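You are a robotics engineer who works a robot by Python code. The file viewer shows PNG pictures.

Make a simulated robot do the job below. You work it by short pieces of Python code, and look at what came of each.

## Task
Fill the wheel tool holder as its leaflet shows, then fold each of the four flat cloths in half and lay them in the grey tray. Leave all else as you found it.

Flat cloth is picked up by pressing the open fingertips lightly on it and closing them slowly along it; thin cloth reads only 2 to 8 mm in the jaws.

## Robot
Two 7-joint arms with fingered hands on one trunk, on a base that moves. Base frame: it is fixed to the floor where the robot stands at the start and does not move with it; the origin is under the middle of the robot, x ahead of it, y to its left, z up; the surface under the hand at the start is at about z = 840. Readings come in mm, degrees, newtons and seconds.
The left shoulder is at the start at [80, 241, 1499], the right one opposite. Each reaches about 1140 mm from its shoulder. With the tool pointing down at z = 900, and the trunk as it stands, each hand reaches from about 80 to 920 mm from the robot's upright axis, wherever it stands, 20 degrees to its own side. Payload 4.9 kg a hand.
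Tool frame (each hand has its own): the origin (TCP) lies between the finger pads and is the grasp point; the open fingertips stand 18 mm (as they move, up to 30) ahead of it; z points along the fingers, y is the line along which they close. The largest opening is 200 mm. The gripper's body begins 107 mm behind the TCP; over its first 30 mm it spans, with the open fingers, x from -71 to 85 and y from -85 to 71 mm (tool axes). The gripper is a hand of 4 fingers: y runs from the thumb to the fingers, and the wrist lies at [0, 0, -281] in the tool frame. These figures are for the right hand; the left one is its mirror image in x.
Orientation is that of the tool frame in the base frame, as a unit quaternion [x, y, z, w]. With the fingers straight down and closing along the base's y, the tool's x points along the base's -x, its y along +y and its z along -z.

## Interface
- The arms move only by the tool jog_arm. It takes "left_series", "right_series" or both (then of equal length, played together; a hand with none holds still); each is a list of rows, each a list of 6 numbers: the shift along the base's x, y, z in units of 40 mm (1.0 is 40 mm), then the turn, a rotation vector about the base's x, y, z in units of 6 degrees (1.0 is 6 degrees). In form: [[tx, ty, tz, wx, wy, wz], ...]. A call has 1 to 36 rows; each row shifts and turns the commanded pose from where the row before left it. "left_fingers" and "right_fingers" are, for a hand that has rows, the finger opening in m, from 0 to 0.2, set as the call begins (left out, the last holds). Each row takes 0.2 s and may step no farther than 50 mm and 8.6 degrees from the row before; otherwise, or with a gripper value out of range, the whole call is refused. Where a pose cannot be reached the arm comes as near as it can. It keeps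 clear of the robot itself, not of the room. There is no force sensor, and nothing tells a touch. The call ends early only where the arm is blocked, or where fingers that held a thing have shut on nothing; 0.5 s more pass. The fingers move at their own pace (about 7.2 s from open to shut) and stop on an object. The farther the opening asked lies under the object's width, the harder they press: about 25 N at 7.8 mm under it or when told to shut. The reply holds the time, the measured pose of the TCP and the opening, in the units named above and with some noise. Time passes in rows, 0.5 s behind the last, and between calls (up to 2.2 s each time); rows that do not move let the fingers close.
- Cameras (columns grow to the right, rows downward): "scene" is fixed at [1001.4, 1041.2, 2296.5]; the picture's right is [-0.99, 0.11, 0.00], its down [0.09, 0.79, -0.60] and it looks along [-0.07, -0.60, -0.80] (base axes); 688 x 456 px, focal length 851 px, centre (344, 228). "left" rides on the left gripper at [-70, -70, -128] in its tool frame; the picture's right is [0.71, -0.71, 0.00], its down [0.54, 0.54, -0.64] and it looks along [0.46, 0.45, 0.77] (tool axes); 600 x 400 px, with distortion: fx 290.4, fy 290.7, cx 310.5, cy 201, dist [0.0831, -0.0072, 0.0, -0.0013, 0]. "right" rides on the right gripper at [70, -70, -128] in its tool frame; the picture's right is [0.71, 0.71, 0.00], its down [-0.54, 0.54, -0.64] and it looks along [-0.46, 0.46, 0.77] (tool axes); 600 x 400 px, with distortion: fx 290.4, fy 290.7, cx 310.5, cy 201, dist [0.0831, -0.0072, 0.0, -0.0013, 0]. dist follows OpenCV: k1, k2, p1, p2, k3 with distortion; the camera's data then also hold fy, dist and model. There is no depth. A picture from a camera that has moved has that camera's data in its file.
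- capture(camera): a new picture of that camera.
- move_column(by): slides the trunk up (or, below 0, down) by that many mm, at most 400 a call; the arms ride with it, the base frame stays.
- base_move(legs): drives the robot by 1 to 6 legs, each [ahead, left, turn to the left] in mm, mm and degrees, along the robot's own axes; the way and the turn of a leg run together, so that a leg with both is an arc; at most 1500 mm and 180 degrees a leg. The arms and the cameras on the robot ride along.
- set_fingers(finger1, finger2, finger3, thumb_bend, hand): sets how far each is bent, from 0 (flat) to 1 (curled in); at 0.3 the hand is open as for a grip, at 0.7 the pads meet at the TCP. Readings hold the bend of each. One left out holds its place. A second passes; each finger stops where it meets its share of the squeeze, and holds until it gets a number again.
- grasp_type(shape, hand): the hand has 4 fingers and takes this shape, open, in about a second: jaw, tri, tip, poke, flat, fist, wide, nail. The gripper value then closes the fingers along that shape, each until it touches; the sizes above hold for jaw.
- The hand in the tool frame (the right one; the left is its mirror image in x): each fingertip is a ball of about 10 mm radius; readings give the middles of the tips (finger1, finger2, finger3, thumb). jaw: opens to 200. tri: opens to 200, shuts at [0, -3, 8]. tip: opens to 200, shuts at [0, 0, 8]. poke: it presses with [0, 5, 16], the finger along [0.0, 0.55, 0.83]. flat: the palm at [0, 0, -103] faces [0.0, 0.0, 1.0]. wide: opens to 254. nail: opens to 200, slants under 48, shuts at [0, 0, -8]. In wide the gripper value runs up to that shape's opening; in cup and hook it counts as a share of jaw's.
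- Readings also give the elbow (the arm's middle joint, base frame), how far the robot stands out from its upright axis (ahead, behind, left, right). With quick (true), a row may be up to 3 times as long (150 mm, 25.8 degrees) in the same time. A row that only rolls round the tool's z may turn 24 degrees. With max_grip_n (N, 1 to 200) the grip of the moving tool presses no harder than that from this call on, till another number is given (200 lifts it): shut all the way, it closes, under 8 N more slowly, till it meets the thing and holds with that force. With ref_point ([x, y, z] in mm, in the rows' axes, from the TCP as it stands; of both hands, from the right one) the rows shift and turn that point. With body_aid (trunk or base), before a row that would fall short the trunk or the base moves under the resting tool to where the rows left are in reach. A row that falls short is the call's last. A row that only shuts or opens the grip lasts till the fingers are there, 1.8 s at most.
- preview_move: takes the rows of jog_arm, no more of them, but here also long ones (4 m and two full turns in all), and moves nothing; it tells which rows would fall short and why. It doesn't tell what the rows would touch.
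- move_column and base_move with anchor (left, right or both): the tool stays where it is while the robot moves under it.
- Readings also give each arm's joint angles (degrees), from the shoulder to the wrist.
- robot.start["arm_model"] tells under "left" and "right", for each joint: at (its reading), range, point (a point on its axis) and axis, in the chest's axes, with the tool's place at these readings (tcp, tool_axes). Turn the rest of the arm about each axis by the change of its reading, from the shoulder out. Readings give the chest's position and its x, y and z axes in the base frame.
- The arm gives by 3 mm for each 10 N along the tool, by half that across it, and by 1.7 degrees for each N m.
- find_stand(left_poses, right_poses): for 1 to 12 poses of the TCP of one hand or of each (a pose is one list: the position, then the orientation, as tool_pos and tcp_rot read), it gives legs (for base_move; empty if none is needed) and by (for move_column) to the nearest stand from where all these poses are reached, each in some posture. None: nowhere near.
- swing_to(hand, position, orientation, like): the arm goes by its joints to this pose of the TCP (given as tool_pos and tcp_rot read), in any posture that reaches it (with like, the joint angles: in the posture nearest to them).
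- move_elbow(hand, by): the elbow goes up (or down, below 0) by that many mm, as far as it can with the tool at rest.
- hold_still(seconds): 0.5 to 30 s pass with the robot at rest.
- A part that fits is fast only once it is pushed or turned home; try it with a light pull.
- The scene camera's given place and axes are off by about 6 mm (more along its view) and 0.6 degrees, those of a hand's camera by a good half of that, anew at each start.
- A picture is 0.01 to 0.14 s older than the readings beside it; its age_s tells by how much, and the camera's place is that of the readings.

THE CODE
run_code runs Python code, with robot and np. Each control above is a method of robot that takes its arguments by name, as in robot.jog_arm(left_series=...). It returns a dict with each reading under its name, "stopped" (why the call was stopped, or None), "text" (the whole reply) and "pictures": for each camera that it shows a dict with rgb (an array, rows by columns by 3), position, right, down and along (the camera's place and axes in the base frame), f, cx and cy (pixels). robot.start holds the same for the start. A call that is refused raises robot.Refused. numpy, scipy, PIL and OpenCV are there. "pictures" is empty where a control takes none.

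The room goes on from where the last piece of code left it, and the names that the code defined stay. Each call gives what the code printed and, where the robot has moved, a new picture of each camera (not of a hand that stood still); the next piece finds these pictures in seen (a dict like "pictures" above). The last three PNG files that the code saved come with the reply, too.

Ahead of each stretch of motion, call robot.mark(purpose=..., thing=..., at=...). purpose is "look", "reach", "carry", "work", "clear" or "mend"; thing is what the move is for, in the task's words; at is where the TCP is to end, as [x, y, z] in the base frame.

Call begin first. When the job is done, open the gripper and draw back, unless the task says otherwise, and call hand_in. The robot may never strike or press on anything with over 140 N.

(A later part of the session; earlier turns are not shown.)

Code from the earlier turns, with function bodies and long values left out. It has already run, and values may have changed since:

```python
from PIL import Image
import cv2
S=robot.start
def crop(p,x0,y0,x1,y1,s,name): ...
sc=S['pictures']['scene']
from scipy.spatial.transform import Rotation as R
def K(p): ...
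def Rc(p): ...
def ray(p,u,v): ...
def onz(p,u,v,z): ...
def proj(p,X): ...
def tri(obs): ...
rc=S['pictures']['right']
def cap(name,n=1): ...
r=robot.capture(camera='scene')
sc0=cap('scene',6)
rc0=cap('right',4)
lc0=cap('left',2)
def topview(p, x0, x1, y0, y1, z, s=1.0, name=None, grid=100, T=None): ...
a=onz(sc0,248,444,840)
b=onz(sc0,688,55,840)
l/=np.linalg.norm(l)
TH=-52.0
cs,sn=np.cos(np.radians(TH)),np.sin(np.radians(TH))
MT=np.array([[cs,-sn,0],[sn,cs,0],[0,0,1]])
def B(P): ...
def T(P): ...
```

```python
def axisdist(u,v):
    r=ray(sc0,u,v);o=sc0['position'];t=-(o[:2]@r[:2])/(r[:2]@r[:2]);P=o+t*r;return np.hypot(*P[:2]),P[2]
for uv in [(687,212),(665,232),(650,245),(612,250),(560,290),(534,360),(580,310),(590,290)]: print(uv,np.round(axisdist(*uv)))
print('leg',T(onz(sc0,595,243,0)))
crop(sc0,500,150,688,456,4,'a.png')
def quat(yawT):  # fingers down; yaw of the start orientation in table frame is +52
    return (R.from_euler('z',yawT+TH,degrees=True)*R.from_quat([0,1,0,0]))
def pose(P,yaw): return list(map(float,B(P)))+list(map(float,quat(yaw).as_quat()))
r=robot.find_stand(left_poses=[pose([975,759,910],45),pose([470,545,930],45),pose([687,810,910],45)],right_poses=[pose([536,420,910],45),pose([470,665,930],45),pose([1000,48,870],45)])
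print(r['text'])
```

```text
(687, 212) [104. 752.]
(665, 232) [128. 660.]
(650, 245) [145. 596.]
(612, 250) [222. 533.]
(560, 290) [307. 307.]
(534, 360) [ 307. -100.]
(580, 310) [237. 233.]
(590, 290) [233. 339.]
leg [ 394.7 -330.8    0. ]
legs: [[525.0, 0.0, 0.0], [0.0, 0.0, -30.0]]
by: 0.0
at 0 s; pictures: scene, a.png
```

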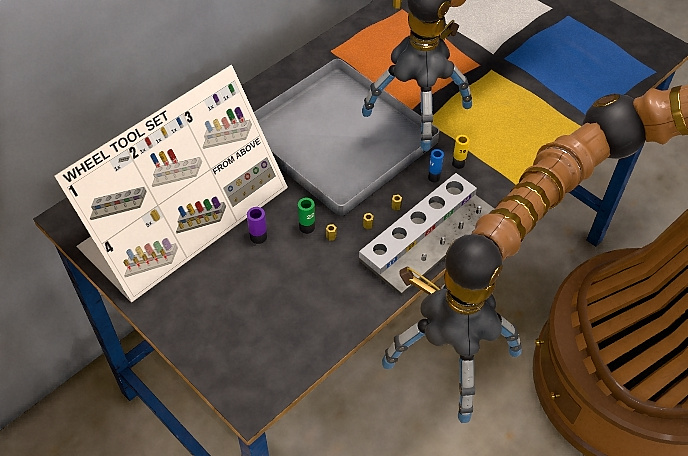

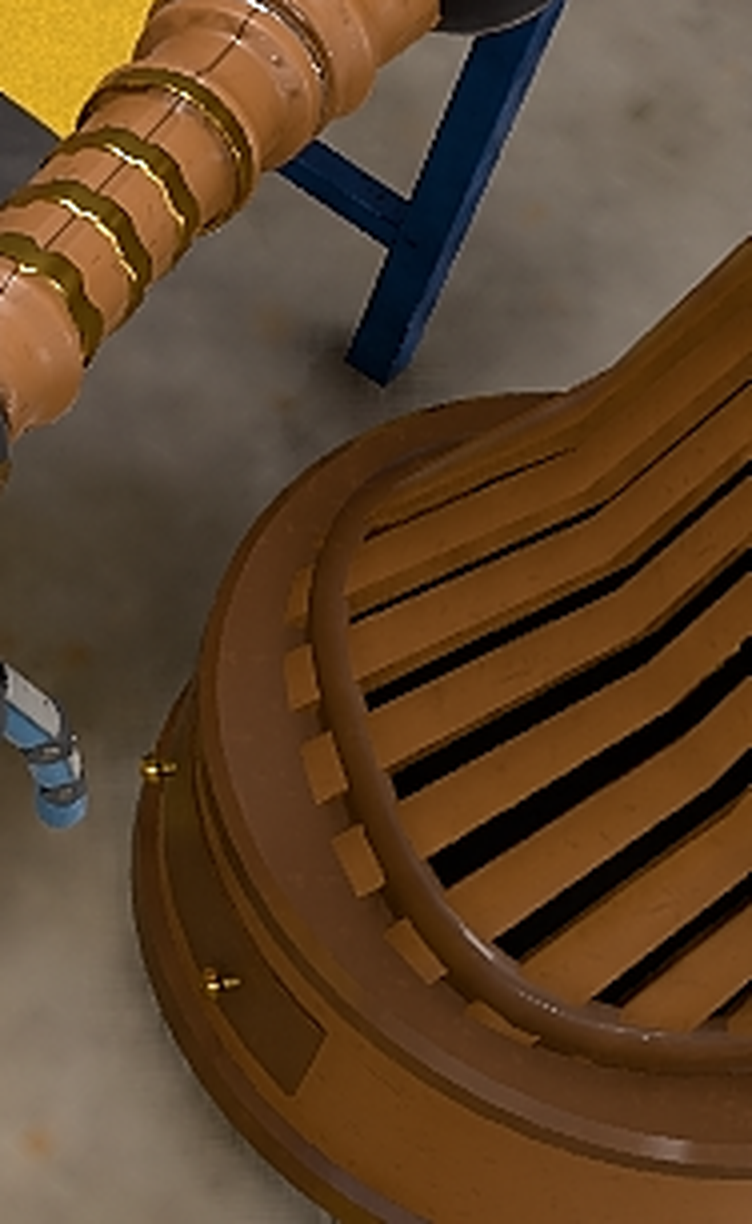

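```python
from scipy.spatial.transform import Slerp
ST=dict(S); LOG=[]; CMD={}
def upd(r):
    global ST
    for k,v in r.items():
        if k not in('pictures',): ST[k]=v
    for c,p in r.get('pictures',{}).items():
        if c!='scene': LOG.append((c,dict(p,tp=np.array(ST[c+'_tool_pos']),tq=np.array(ST[c+'_tcp_rot']),tips=np.array(ST[c+'_fingertips']))))
    return r
def resync(hs=('left','right')):
    for h in hs: CMD[h]=(np.array(ST[h+'_tool_pos'],float),R.from_quat(ST[h+'_tcp_rot']))
resync()
LOG.append(('right',dict(rc0,tp=np.array(S['right_tool_pos']),tq=np.array(S['right_tcp_rot']),tips=np.array(S['right_fingertips']))))
def yawof(q):
    M=(R.from_quat(q) if not isinstance(q,R) else q).as_matrix(); y=T(M[:,1]); z=T(M[:,2])
    return np.degrees(np.arctan2(y[1],y[0]))-90, np.degrees(np.arccos(-z[2]))
def show(r=None,hs=('left','right')):
    if r is not None: print('t',r.get('time_s'),'stopped',r['stopped'])
    for h in hs:
        print(h,'T',T(ST[h+'_tool_pos']),'cmd',T(CMD[h][0]),'yaw/tilt',np.array(yawof(ST[h+'_tcp_rot'])),'open',ST[h+'_opening'],'elbow',T(ST[h+'_elbow']),'j',ST[h+'_joint angles'])
        print('   tips',ST[h+'_fingertips'],ST[h+'_bend'])
def plan(h,wps,step=35,rot=7,rad=40,n=None,ease=True):
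    # wps: list of (P_table, yaw|Rotation|None); returns dense poses in base frame
    P=[CMD[h][0]];Q=[CMD[h][1]]
    for p,y in wps:
        P.append(B(p));Q.append(Q[-1] if y is None else (y if isinstance(y,R) else quat(y)))
    pts=[];ss=[]
    L=[max(np.linalg.norm(P[i+1]-P[i])/step,(Q[i+1]*Q[i].inv()).magnitude()*180/np.pi/rot,1e-6) for i in range(len(P)-1)]
    cum=np.r_[0,np.cumsum(L)]
    s=np.linspace(0,cum[-1],600)
    X=np.stack([np.interp(s,cum,np.array(P)[:,k]) for k in range(3)],1)
    for i in range(1,len(P)-1):
        d0=np.linalg.norm(P[i]-P[i-1]);d1=np.linalg.norm(P[i+1]-P[i])
        if d0<1e-3 or d1<1e-3: continue
        r_=min(rad,d0/2,d1/2); s0=cum[i]-L[i-1]*r_/d0; s1=cum[i]+L[i]*r_/d1
        A=P[i]+(P[i-1]-P[i])*r_/d0;C=P[i]+(P[i+1]-P[i])*r_/d1
        m=(s>s0)&(s<s1); t=np.interp(s[m],[s0,cum[i],s1],[0,.5,1])[:,None]
        X[m]=(1-t)**2*A+2*t*(1-t)*P[i]+t*t*C
    need=int(np.ceil(cum[-1]+(2 if ease and cum[-1]>1.5 else 0)))
    if n is None: return max(need,1)
    w=np.ones(n)
    if ease and n>=4: w[0]=w[-1]=1/3; w[1]=w[-2]=2/3
    elif ease and n==3: w[0]=w[-1]=.7
    tt=np.clip(np.cumsum(w)/w.sum()*cum[-1],0,cum[-1])
    sl=Slerp(cum,R.concatenate(Q))
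    return [(np.array([np.interp(t,s,X[:,k]) for k in range(3)]),sl(t)) for t in tt]
def torows(h,ps):
    p0,q0=CMD[h];rows=[]
    for p,q in ps:
        rows.append([float(x) for x in np.r_[(p-p0)/40,np.degrees((q*q0.inv()).as_rotvec())/6]]);p0,q0=p,q
    return rows
def move(left=None,right=None,lf=None,rf=None,n=None,hold=0,preview=False,step=35,rot=7,rad=40,ease=True,quiet=False,**kw):
    hs={h:w for h,w in(('left',left),('right',right)) if w is not None}
    N=max([plan(h,w,step,rot,rad,None,ease) for h,w in hs.items()]+[n or 1])
    PS={h:plan(h,w,step,rot,rad,N,ease) for h,w in hs.items()}
    a={h+'_series':torows(h,PS[h])+[[0.]*6]*hold for h in hs}
    if preview: print(N,robot.preview_move(**a)['text']);return
    if lf is not None:a['left_fingers']=lf/1000
    if rf is not None:a['right_fingers']=rf/1000
    r=upd(robot.jog_arm(**a,**kw))
    for h in hs: CMD[h]=PS[h][-1]
    if r['stopped']: print(r['text']); resync(list(hs))
    if not quiet: show(r,list(hs))
    return r
def mark(p,t,P): robot.mark(purpose=p,thing=t,at=[float(x) for x in B(P)])
def here(h): return T(CMD[h][0])
tgt=T([800,350,1200])
move(left=[(tgt,52+45)],preview=True)
mark('reach','red socket',tgt)
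r=move(left=[(tgt,52+45)],lf=75)
print(r['text'])
```

```text
9 every row is in reach
left fingertips at the last pose, as now bent (base frame): [[876.0, 428.0, 1193.0], [721.0, 428.0, 1192.0], [721.0, 273.0, 1193.0], [876.0, 273.0, 1193.0]]
t 3.0 stopped None
left T [ 215.7  844.7 1200.3] cmd [ 216.7  845.9 1200. ] yaw/tilt [-263.2    0. ] open 74.1 elbow [ 235.8  435.  1397. ] j [-26.4, 75.1, 71.7, 78.4, -70.9, -104.0, 87.7]
   tips [[-47.6, 0.3, 7.9], [-0.3, 47.1, 8.4], [47.2, -0.5, 8.1], [-0.1, -47.1, 7.7]] [0.55, 0.55, 0.55, 0.55]
time_s: 3.0
left_tool_pos: [798.4, 350.1, 1200.3]
left_tcp_rot: [-0.381, 0.925, 0.0, 0.0]
left_opening: 74.1
left_shape: jaw
left_bend: [0.55, 0.55, 0.55, 0.55]
left_fingertips: [[-47.6, 0.3, 7.9], [-0.3, 47.1, 8.4], [47.2, -0.5, 8.1], [-0.1, -47.1, 7.7]]
left_joint angles: [-26.4, 75.1, 71.7, 78.4, -70.9, -104.0, 87.7]
left_elbow: [488.0, 82.0, 1397.0]
right_tool_pos: [684.6, -250.0, 972.7]
right_tcp_rot: [0.0, 1.0, 0.001, -0.001]
right_opening: 199.9
right_shape: jaw
right_bend: [0.3, 0.3, 0.3, 0.3]
right_fingertips: [[108.9, 0.1, 7.8], [-0.4, 108.9, 7.9], [-109.2, 0.2, 7.6], [0.0, -109.9, 8.5]]
right_joint angles: [49.9, 51.2, -82.8, 94.4, 51.3, -98.2, -51.0]
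right_elbow: [338.0, -484.0, 1223.0]
left joints allow a turn about the tool's z of: [260.0, -80.0]
trunk travel left (down, up): [-517.0, 323.0]
robot x, y, heading: [0.2, 2.1, 0.2]
stands out: [930.0, 300.0, 420.0, 580.0]
chest position: [8.0, -1.5, 1499.0]
chest axes: [[1.0, -0.0001, -0.0053], [0.0001, 1.0, 0.001], [0.0053, -0.001, 1.0]]
at 3 s; pictures: scene, left
```

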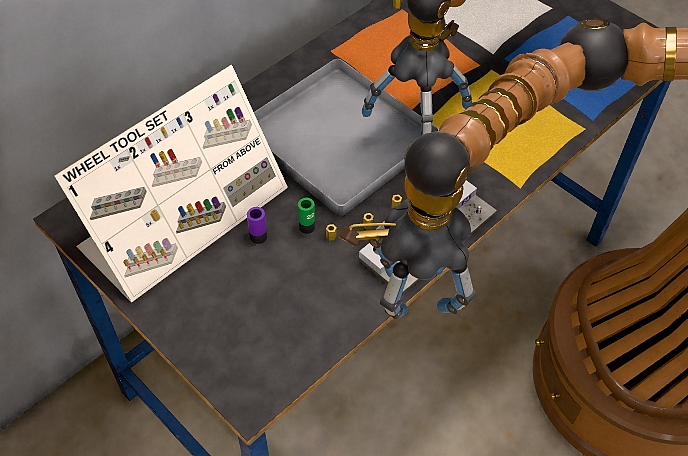

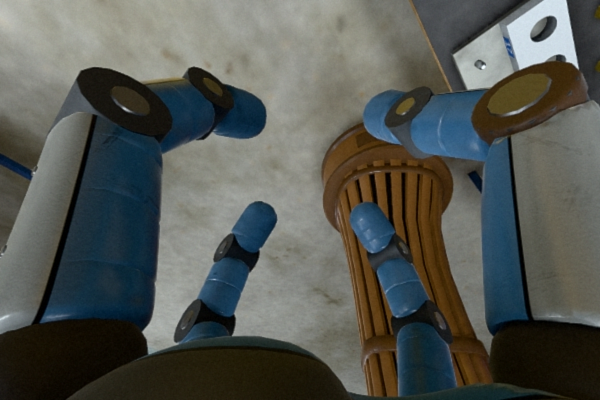

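```python
def leg_to(u,v,hd=TH):
    x,y,h=ST['robot x, y, heading']; d=B([u,v,0])[:2]-[x,y]; hr=np.radians(h)
    d=np.array([[np.cos(hr),np.sin(hr)],[-np.sin(hr),np.cos(hr)]])@d; th=np.radians(hd-h)
    V=np.eye(2) if abs(th)<1e-4 else np.array([[np.sin(th),-(1-np.cos(th))],[1-np.cos(th),np.sin(th)]])/th
    a=np.linalg.solve(V,d); return [float(a[0]),float(a[1]),float(hd-h)]
lg=leg_to(150,400);print(lg)
mark('reach','red socket',[950,750,1200])
r=upd(robot.base_move(legs=[lg],anchor='right'));resync();show(r);print(r['text'])
print(T(ST['robot x, y, heading'][:2]+[0]))
```

```text
[322.4540282783733, 301.5656130096132, -52.2]
t 12.3 stopped None
code6:17: RuntimeWarning: invalid value encountered in arccos
  return np.degrees(np.arctan2(y[1],y[0]))-90, np.degrees(np.arccos(-z[2]))
left T [ 951.7  741.3 1200.1] cmd [ 951.7  741.3 1200.1] yaw/tilt [44.4  nan] open 74.5 elbow [ 639.9  474.7 1397. ] j [-26.3, 75.1, 71.7, 78.2, -70.9, -104.0, 87.8]
   tips [[-47.6, 0.3, 7.9], [-0.3, 47.1, 8.4], [47.2, -0.5, 8.1], [-0.1, -47.1, 7.7]] [0.55, 0.55, 0.55, 0.55]
right T [616.  380.4 973.1] cmd [616.  380.4 973.1] yaw/tilt [51.5  0.1] open 199.9 elbow [ 512.3  -18.3 1196. ] j [37.9, 48.3, -100.4, 119.5, 48.6, -102.1, -61.0]
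   tips [[108.9, 0.1, 7.8], [-0.4, 108.9, 7.9], [-109.2, 0.2, 7.6], [0.0, -109.9, 8.5]] [0.3, 0.3, 0.3, 0.3]
time_s: 12.3
left_tool_pos: [1170.1, -293.6, 1200.1]
left_tcp_rot: [0.066, 0.998, 0.0, 0.0]
left_opening: 74.5
left_shape: jaw
left_bend: [0.55, 0.55, 0.55, 0.55]
left_fingertips: [[-47.6, 0.3, 7.9], [-0.3, 47.1, 8.4], [47.2, -0.5, 8.1], [-0.1, -47.1, 7.7]]
left_joint angles: [-26.3, 75.1, 71.7, 78.2, -70.9, -104.0, 87.8]
left_elbow: [768.0, -212.0, 1397.0]
right_tool_pos: [679.0, -251.2, 973.1]
right_tcp_rot: [0.004, 1.0, 0.001, 0.0]
right_opening: 199.9
right_shape: jaw
right_bend: [0.3, 0.3, 0.3, 0.3]
right_fingertips: [[108.9, 0.1, 7.8], [-0.4, 108.9, 7.9], [-109.2, 0.2, 7.6], [0.0, -109.9, 8.5]]
right_joint angles: [37.9, 48.3, -100.4, 119.5, 48.6, -102.1, -61.0]
right_elbow: [301.0, -415.0, 1196.0]
trunk travel left (down, up): [-517.0, 323.0]
robot x, y, heading: [402.9, 125.3, -52.3]
stands out: [930.0, 300.0, 430.0, 490.0]
chest position: [408.6, 118.3, 1498.9]
chest axes: [[0.6104, -0.7921, -0.0048], [0.7921, 0.6104, 0.0002], [0.0028, -0.0039, 1.0]]
[149.3 394.6   0. ]
at 12 s; pictures: scene, right, left
```

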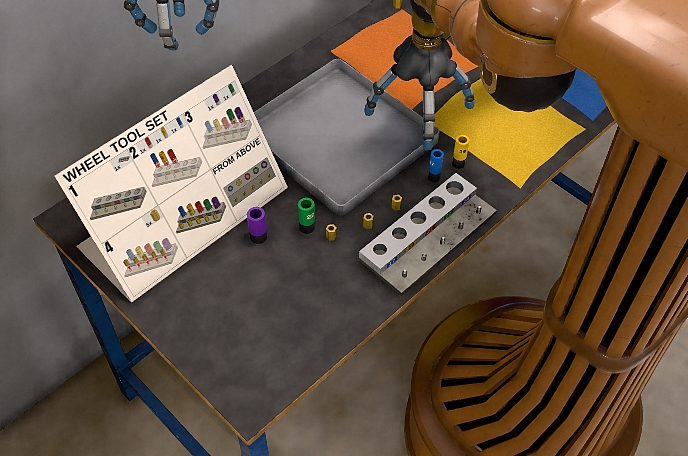

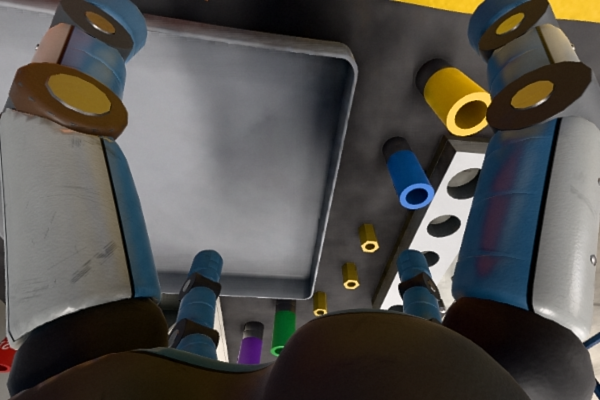

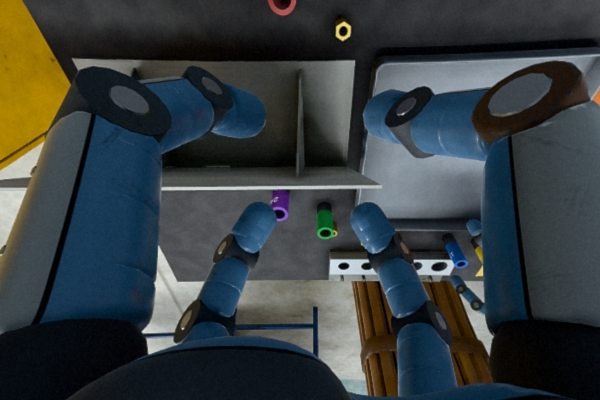

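```python
def yawof(q):
    M=(R.from_quat(q) if not isinstance(q,R) else q).as_matrix(); y=T(M[:,1]); z=T(M[:,2])
    return (np.degrees(np.arctan2(y[1],y[0]))-90+180)%360-180, np.degrees(np.arccos(min(1,-z[2])))
def shot(h,n=3):
    p=cap(h,n)
    if h!='scene':
        p.update(tp=np.array(ST[h+'_tool_pos']),tq=np.array(ST[h+'_tcp_rot']),tips=np.array(ST[h+'_fingertips']))
    return p
L1=shot('left');R1=shot('right');sc1=shot('scene',5)
crop(L1,200,0,440,260,5,'a.png')
topview(L1,350,1100,300,1200,840,1.3,'b.png',T=B,grid=50)
crop(sc1,345,135,505,300,8,'c.png')
print(T(L1['position']))
print('red',T(onz(L1,282,-1,923)),'nut',T(onz(L1,343.5,30.5,872)),'brace',T(onz(L1,301,69,843)),'top',T(onz(L1,381,187,1103)), 'foot',T(onz(L1,355,60,842)))
```

```text
[1049.4  740.1 1328.3]
red [1005.9  771.8  923. ] nut [966.3 695.5 872. ] brace [911.  755.4 843. ] top [ 877.4  672.9 1103. ] foot [922.4 672.2 842. ]
at 12 s; pictures: a.png, b.png, c.png
```

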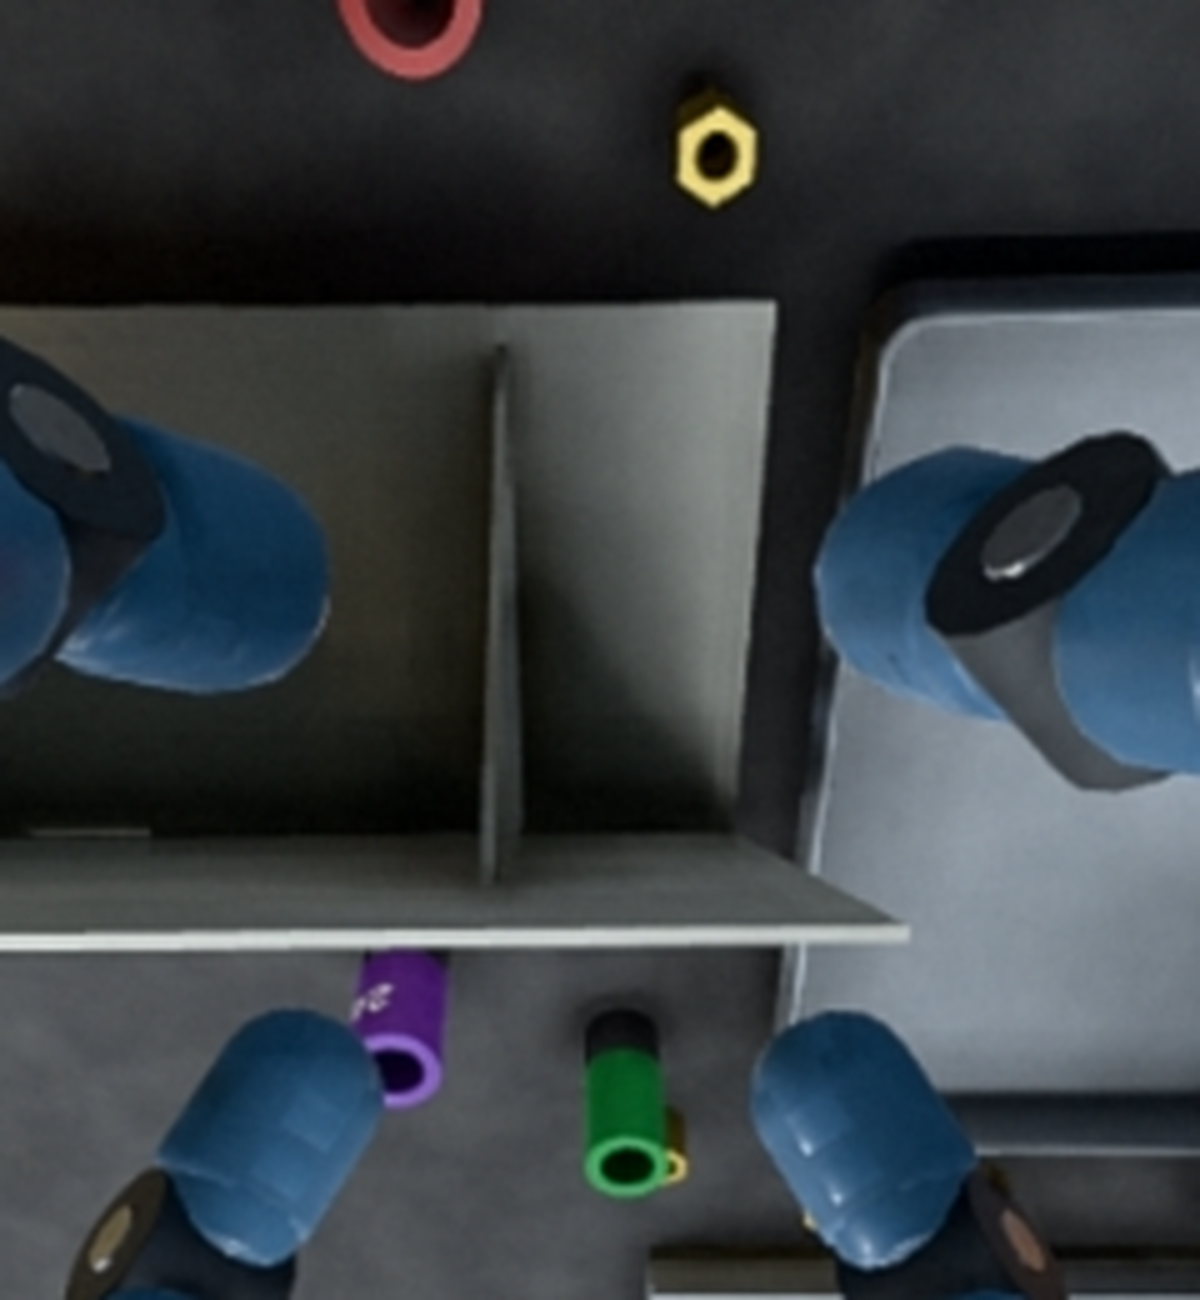

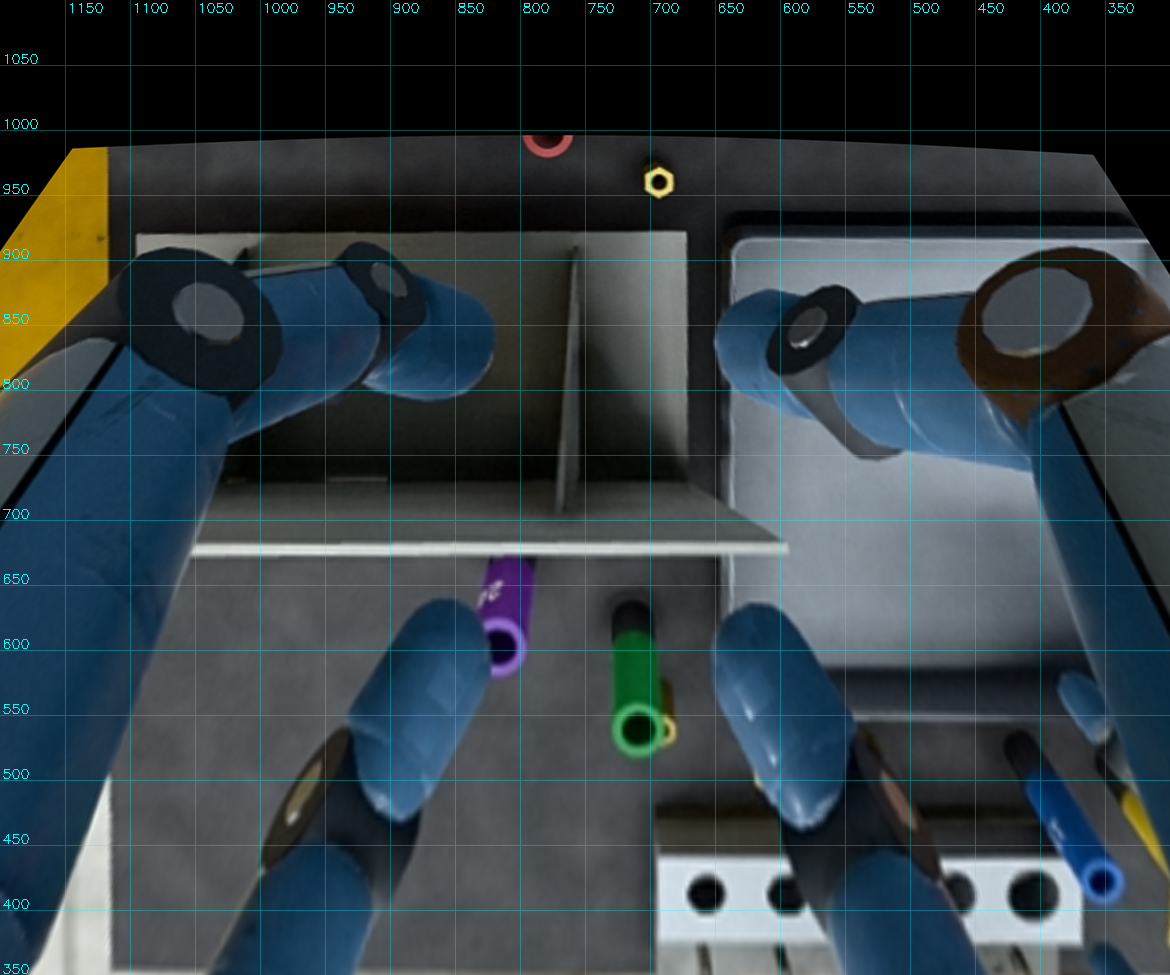

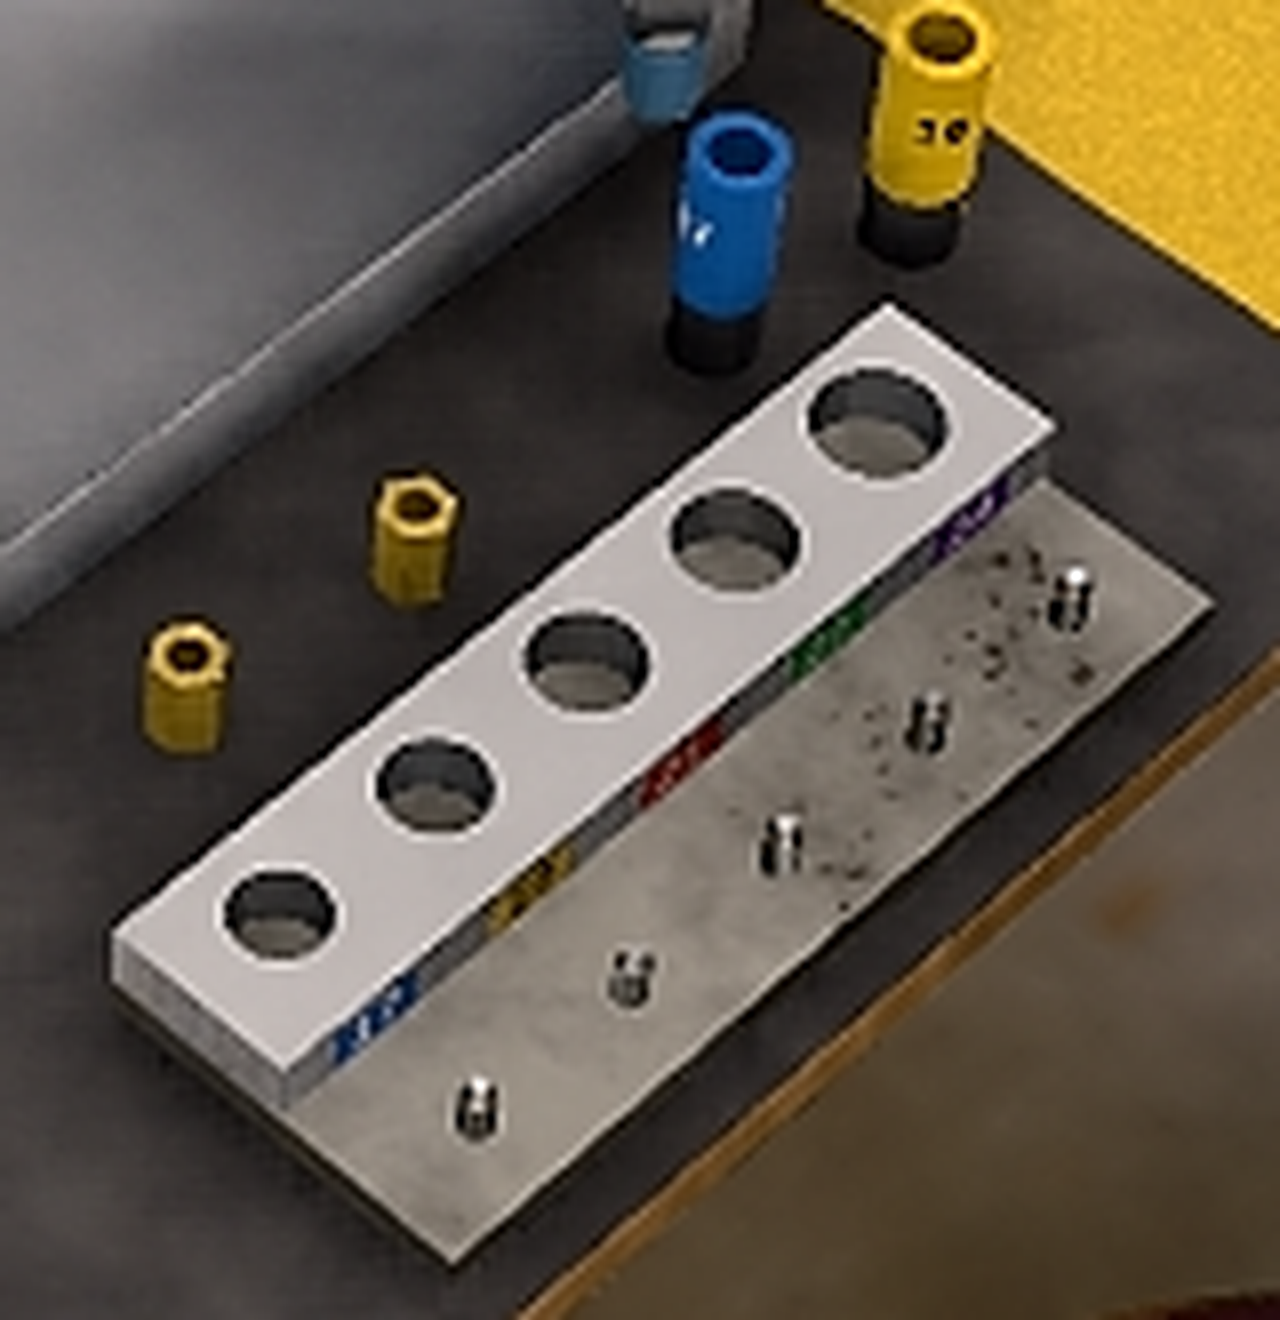

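```python
move(left=[([1006,772,1150],45),([1006,772,1000],45),([1006,772,905],45)],preview=True)
AM=S['arm_model']
def fk(h,j):
    m=AM[h];Rr=np.eye(3);t=np.zeros(3);pts=[]
    for i in range(7):
        p=np.array(m['point'][i]);ax=np.array(m['axis'][i]);ax/=np.linalg.norm(ax)
        pts.append(Rr@p+t)
        Ri=R.from_rotvec(ax*np.radians(j[i]-m['at'][i])).as_matrix()
        t=Rr@(p-Ri@p)+t;Rr=Rr@Ri
    C=np.array(ST['chest axes']).T;c=np.array(ST['chest position'])
    return C@(Rr@np.array(m['tcp'])+t)+c, C@Rr@np.array(m['tool_axes']).T, np.array(pts)@C.T+c
p,M,pts=fk('left',ST['left_joint angles']);print(T(p),T(pts))
```

```text
12 every row is in reach
left fingertips at the last pose, as now bent (base frame): [[1274.0, -324.0, 897.0], [1233.0, -271.0, 897.0], [1180.0, -312.0, 897.0], [1221.0, -365.0, 897.0]]
[ 945.7  742.9 1203.8] [[ 232.5  636.7 1609.2]
 [ 232.5  636.6 1498.9]
 [ 348.3  578.4 1464.5]
 [ 639.3  476.1 1396.7]
 [ 757.9  545.  1415.9]
 [ 944.3  743.3 1484.5]
 [ 944.7  743.1 1414.5]]
at 12 s; pictures: scene
```

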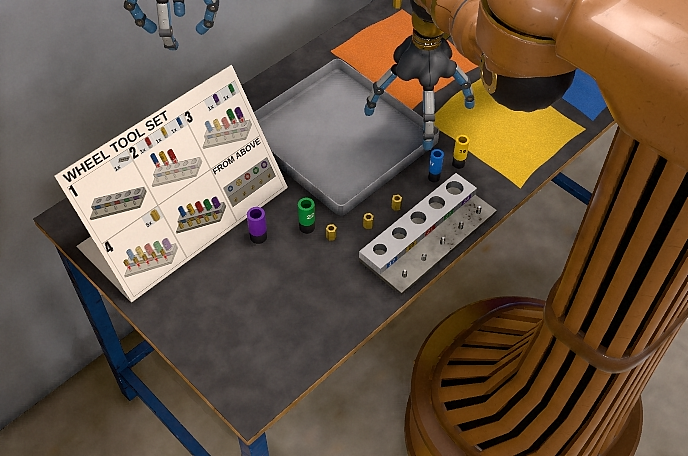

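```python
mark('reach','red socket',[1006,772,1010])
r=move(left=[([1006,772,1160],45),([1006,772,1010],45)],lf=60)
L2=shot('left')
crop(L2,150,0,450,300,4,'a.png')
p,M,pts=fk('left',ST['left_joint angles']);print(T(p),T(pts))
```

```text
t 15.1 stopped None
left T [1006.6  771.3 1010.2] cmd [1006.  772. 1010.] yaw/tilt [45.   0.1] open 59.1 elbow [ 644.   562.8 1335. ] j [-15.2, 67.2, 75.9, 53.3, -63.4, -86.9, 99.4]
   tips [[-40.5, 0.3, 8.5], [-0.9, 38.7, 8.7], [39.0, 0.5, 8.9], [-0.4, -39.4, 7.6]] [0.58, 0.58, 0.58, 0.58]
[1001.7  772.2 1014.4] [[ 232.9  637.1 1609.3]
 [ 232.8  636.9 1499. ]
 [ 352.   603.7 1447. ]
 [ 644.5  563.7 1335.1]
 [ 772.6  609.7 1309.7]
 [1000.6  772.7 1295.1]
 [1000.9  772.5 1225.1]]
at 15 s; pictures: scene, left, a.png
```

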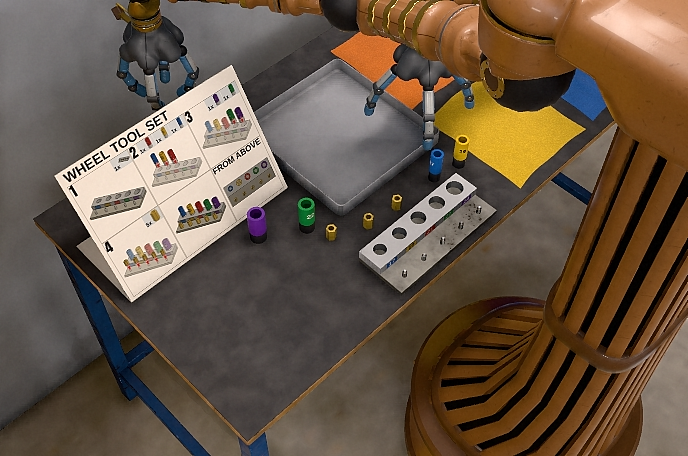

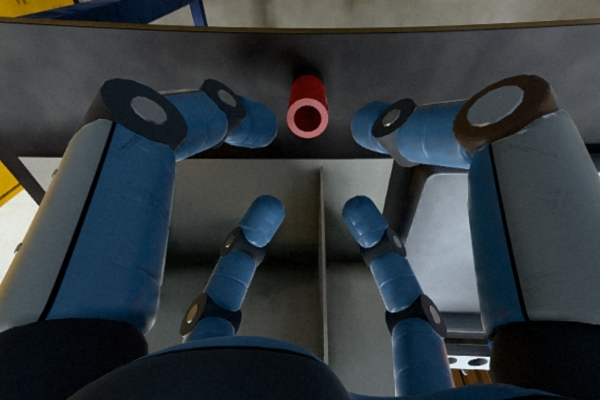

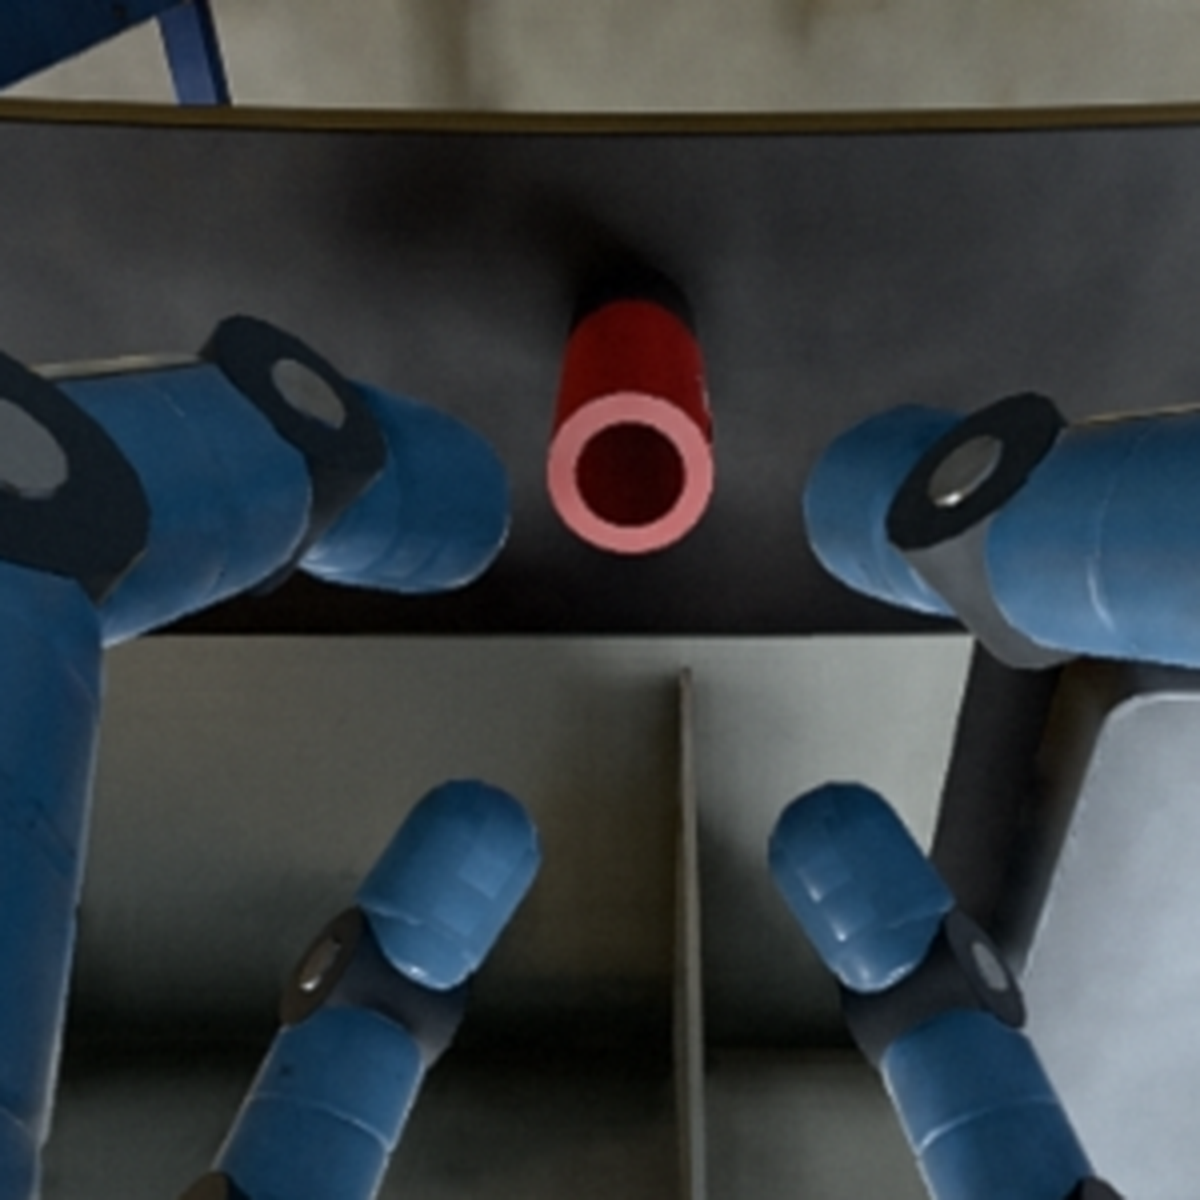

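```python
from scipy.optimize import least_squares
from scipy.ndimage import map_coordinates, gaussian_filter
def tool2base(p,X): return R.from_quat(p['tq']).apply(X)+p['tp']
def base2tool(p,X): return R.from_quat(p['tq']).inv().apply(np.array(X)-p['tp'])
def circ(c,r,n=72,a0=0,a1=360):
    a=np.radians(np.linspace(a0,a1,n,endpoint=(a1-a0)<360)); return B(np.array(c)+np.stack([r*np.cos(a),r*np.sin(a),0*a],1))
def overlay(p,curves,box,s,name,pts=()):
    x0,y0,x1,y1=box
    im=np.array(Image.fromarray(p['rgb']).crop(box).resize((int((x1-x0)*s),int((y1-y0)*s)),Image.BICUBIC))
    for c in curves:
        uv=proj(p,c) if np.shape(c)[1]==3 else np.array(c)
        q=((uv+.5-[x0,y0])*s-.5)
        for a in q: cv2.circle(im,(int(round(a[0])),int(round(a[1]))),1,(0,255,0),-1)
    for c in pts:
        a=((np.array(c)+.5-[x0,y0])*s-.5);cv2.drawMarker(im,(int(round(a[0])),int(round(a[1]))),(255,0,255),0,12)
    if name: Image.fromarray(im).save(name)
    return im
def ball(p,X,r,n=60):
    d=X-p['position'];L=np.linalg.norm(d);d=d/L;e1=np.cross(d,p['right']);e1/=np.linalg.norm(e1);e2=np.cross(d,e1)
    a=np.linspace(0,2*np.pi,n,endpoint=False)[:,None]
    return X-d*r*r/L+r*np.sqrt(1-(r/L)**2)*(np.cos(a)*e1+np.sin(a)*e2)
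def edges(p,uv,nrm,w=3,sign=0,chan=None):
    im=p['rgb'].astype(float);t=np.arange(-w,w+.01,.25)
    q=uv[:,None,:]+t[None,:,None]*nrm[:,None,:]
    v=np.stack([map_coordinates(gaussian_filter(im[...,k],.5),[q[...,1],q[...,0]],order=3,mode='nearest') for k in range(3)],-1)
    g=np.gradient(v,axis=1)*4
    g=np.linalg.norm(g,axis=2) if sign==0 else sign*(g@(np.array(chan if chan is not None else [1,1,1.])/np.sqrt(3)))
    i=np.clip(g.argmax(1),1,len(t)-2);k=np.arange(len(uv));a,b,c=g[k,i-1],g[k,i],g[k,i+1]
    off=t[i]+.25*np.clip((a-c)/(2*(a-2*b+c)-1e-9),-1,1)
    e=uv+off[:,None]*nrm;H,W=im.shape[:2]
    ok=(i>1)&(i<len(t)-2)&(e[:,0]>1)&(e[:,0]<W-2)&(e[:,1]>1)&(e[:,1]<H-2)
    return e,b*ok
def backz(p,uv,z):
    d=p.get('dist',None)
    pt=cv2.undistortPointsIter(np.array(uv,float).reshape(-1,1,2),K(p),None if d is None else np.array(d,float),None,None,(3,100,1e-9))[:,0]
    r=np.c_[pt,np.ones(len(pt))]@Rc(p);o=np.array(p['position']);return T(o+r*((z-o[2])/r[:,2])[:,None])
def fitc(p,c,r,w=3,sign=0,a0=0,a1=360,thr=8,fixr=False,chan=None,it=3):
    c=np.array(c,float)
    for k in range(it):
        uv=proj(p,circ(c,r,90,a0,a1));n=proj(p,circ(c,r+.2,90,a0,a1))-uv
        tg=np.gradient(uv,axis=0);nn=np.c_[tg[:,1],-tg[:,0]];nn*=np.sign((nn*n).sum(1))[:,None];nn/=np.linalg.norm(nn,axis=1)[:,None]
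        e,g=edges(p,uv,nn,w if k==0 else 1.75,sign,chan);e=e[g>thr];X=backz(p,e,c[2])[:,:2]
        f=(lambda x:np.linalg.norm(X-x[:2],axis=1)-(r if fixr else x[2]))
        s=least_squares(f,[c[0],c[1],r],loss='cauchy',f_scale=.3);c[:2]=s.x[:2];r=r if fixr else s.x[2]
    res=f(s.x);good=np.abs(res)<max(.5,2.5*np.median(np.abs(res)))
    return c,r,e[good],float(np.median(np.abs(res)))
c0=T(onz(L2,307.3,117.7,923))
for z in (915,920,925,930):
    c,r_,e,m=fitc(L2,T(onz(L2,307.3,117.7,z)),15.5*(1138-z)/215);c2,r2,e2,m2=fitc(L1,T(onz(L1,282,-1,z)),15.5*(1328-z)/405)
    print(z,c,round(r_,2),len(e),round(m,2),'|',c2,round(r2,2),len(e2))
overlay(L2,[ball(L2,tool2base(L2,t),10) for t in L2['tips']]+[e],(200,60,420,280),5.5,'a.png')
overlay(R1,[ball(R1,tool2base(R1,t),10) for t in R1['tips']],(160,200,460,340),4.5,'b.png')
print(base2tool(L2,L2['position']),base2tool(R1,R1['position']))
```

```text
915 [1003.3  773.4  915. ] 16.68 90 0.06 | [1006.8  773.   915. ] 16.58 39
920 [1005.6  773.3  920. ] 16.31 90 0.06 | [1007.3  772.6  920. ] 16.38 39
925 [1007.9  773.3  925. ] 15.94 90 0.05 | [1007.8  772.2  925. ] 16.18 39
930 [1010.1  773.2  930. ] 15.56 90 0.05 | [1008.3  771.8  930. ] 15.97 39
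[ -68.7  -69.4 -128.3] [  69.7  -69.8 -127.8]
at 15 s; pictures: a.png, b.png
```

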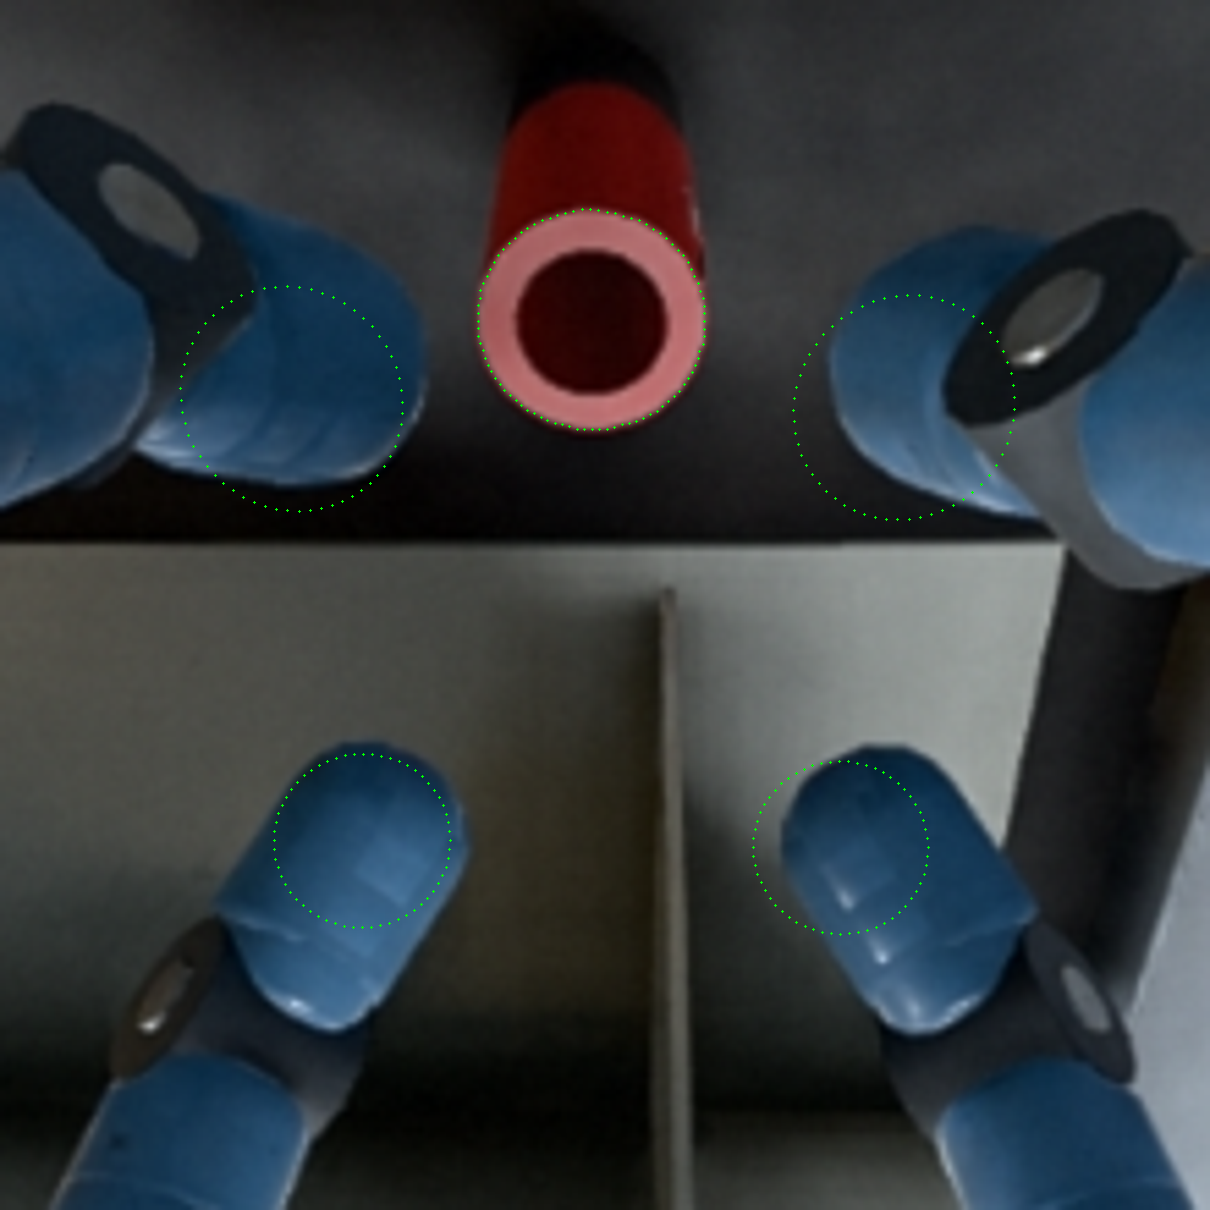

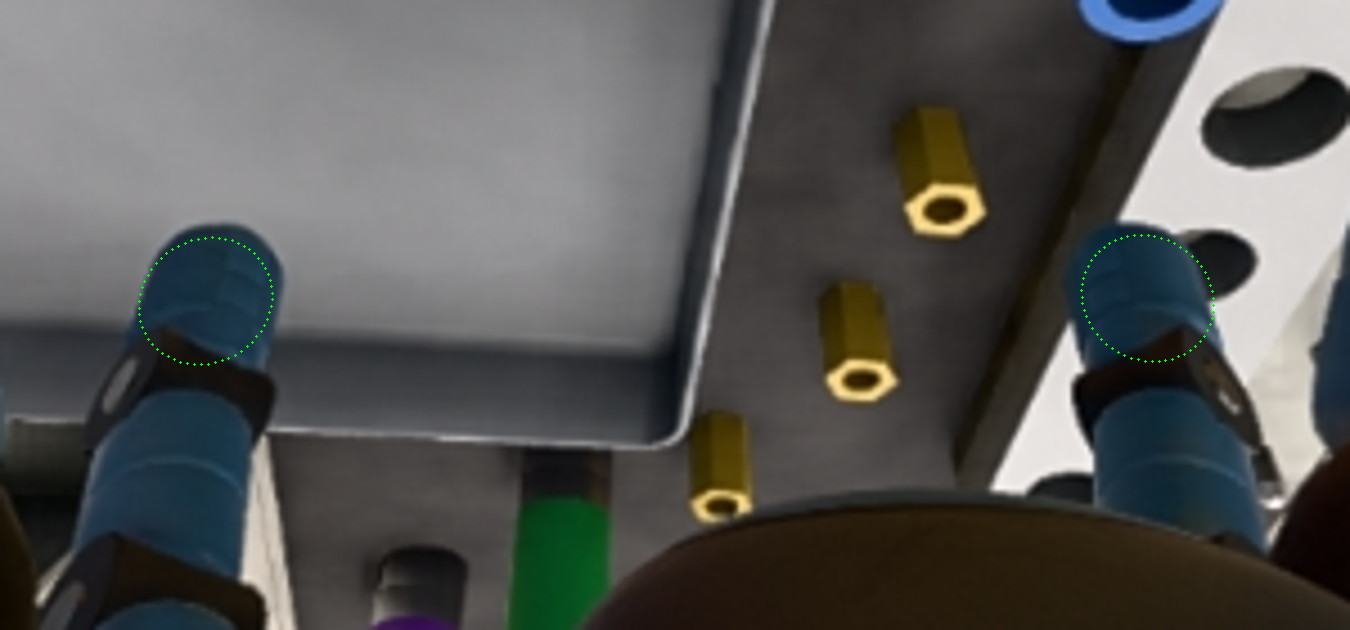

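```python
for i in range(3):
    q=robot.capture(camera='left');p=q['pictures']['left'];print(p['position'],np.round(p['along'],5).tolist(),np.round(p['right'],5).tolist())
print([ (c,p['position'],p['tp']) for c,p in LOG])
lcS=dict(lc0,tp=np.array(S['left_tool_pos']),tq=np.array(S['left_tcp_rot']),tips=np.array(S['left_fingertips']))
La=LOG[1][1]
ims=[overlay(p,[ball(p,tool2base(p,t),10) for t in p['tips']],bx,4,None) for p,bx in((lcS,(160,220,460,320)),(La,(160,60,460,280)))]
Image.fromarray(np.vstack(ims)).save('a.png')
```

```text
[1287.5 -395.7 1138.4] [-0.3974, 0.5064, -0.7652] [-0.7875, -0.6164, 0.0011]
[1287.5 -395.7 1138.4] [-0.3974, 0.5064, -0.7652] [-0.7875, -0.6164, 0.0011]
[1287.5 -395.7 1138.4] [-0.3974, 0.5064, -0.7652] [-0.7875, -0.6164, 0.0011]
[('right', array([ 614.8, -320.1, 1100.7]), array([ 684.3, -250.2,  972.8]))]
Traceback (most recent call last):
  File "code12", line 6, in <module>
    La=LOG[1][1]
       ~~~^^^
IndexError: list index out of range
at 15 s; pictures: none, as the robot has not moved
```

```python
lcS=dict(lc0,tp=np.array(S['left_tool_pos']),tq=np.array(S['left_tcp_rot']),tips=np.array(S['left_fingertips']))
rcS=LOG[0][1]
for p in (lcS,L1,L2,rcS,R1):
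    M=R.from_quat(p['tq']).as_matrix(); print(base2tool(p,p['position']).round(2).tolist(),(Rc(p)@M).round(4).tolist())
ims=[overlay(p,[ball(p,tool2base(p,t),10) for t in p['tips']],bx,4,None) for p,bx in((lcS,(160,220,460,320)),(L1,(160,60,460,280)))]
Image.fromarray(np.vstack(ims)).save('a.png')
```

```text
[-69.14, -69.11, -128.24] [[0.7058, -0.7084, -0.0015], [0.542, 0.5412, -0.6429], [0.4563, 0.4529, 0.7659]]
[-68.92, -69.23, -128.2] [[0.7063, -0.7078, -0.0013], [0.5416, 0.5418, -0.6428], [0.4558, 0.4533, 0.7661]]
[-68.71, -69.43, -128.33] [[0.7066, -0.7077, 0.0004], [0.5424, 0.541, -0.6428], [0.4546, 0.4543, 0.7661]]
[69.76, -69.9, -127.76] [[0.7079, 0.7063, 0.0003], [-0.5406, 0.5421, -0.6434], [-0.4545, 0.4553, 0.7656]]
[69.74, -69.8, -127.84] [[0.7074, 0.7069, -0.0005], [-0.5421, 0.5419, -0.6423], [-0.4538, 0.4546, 0.7664]]
at 15 s; pictures: a.png
```

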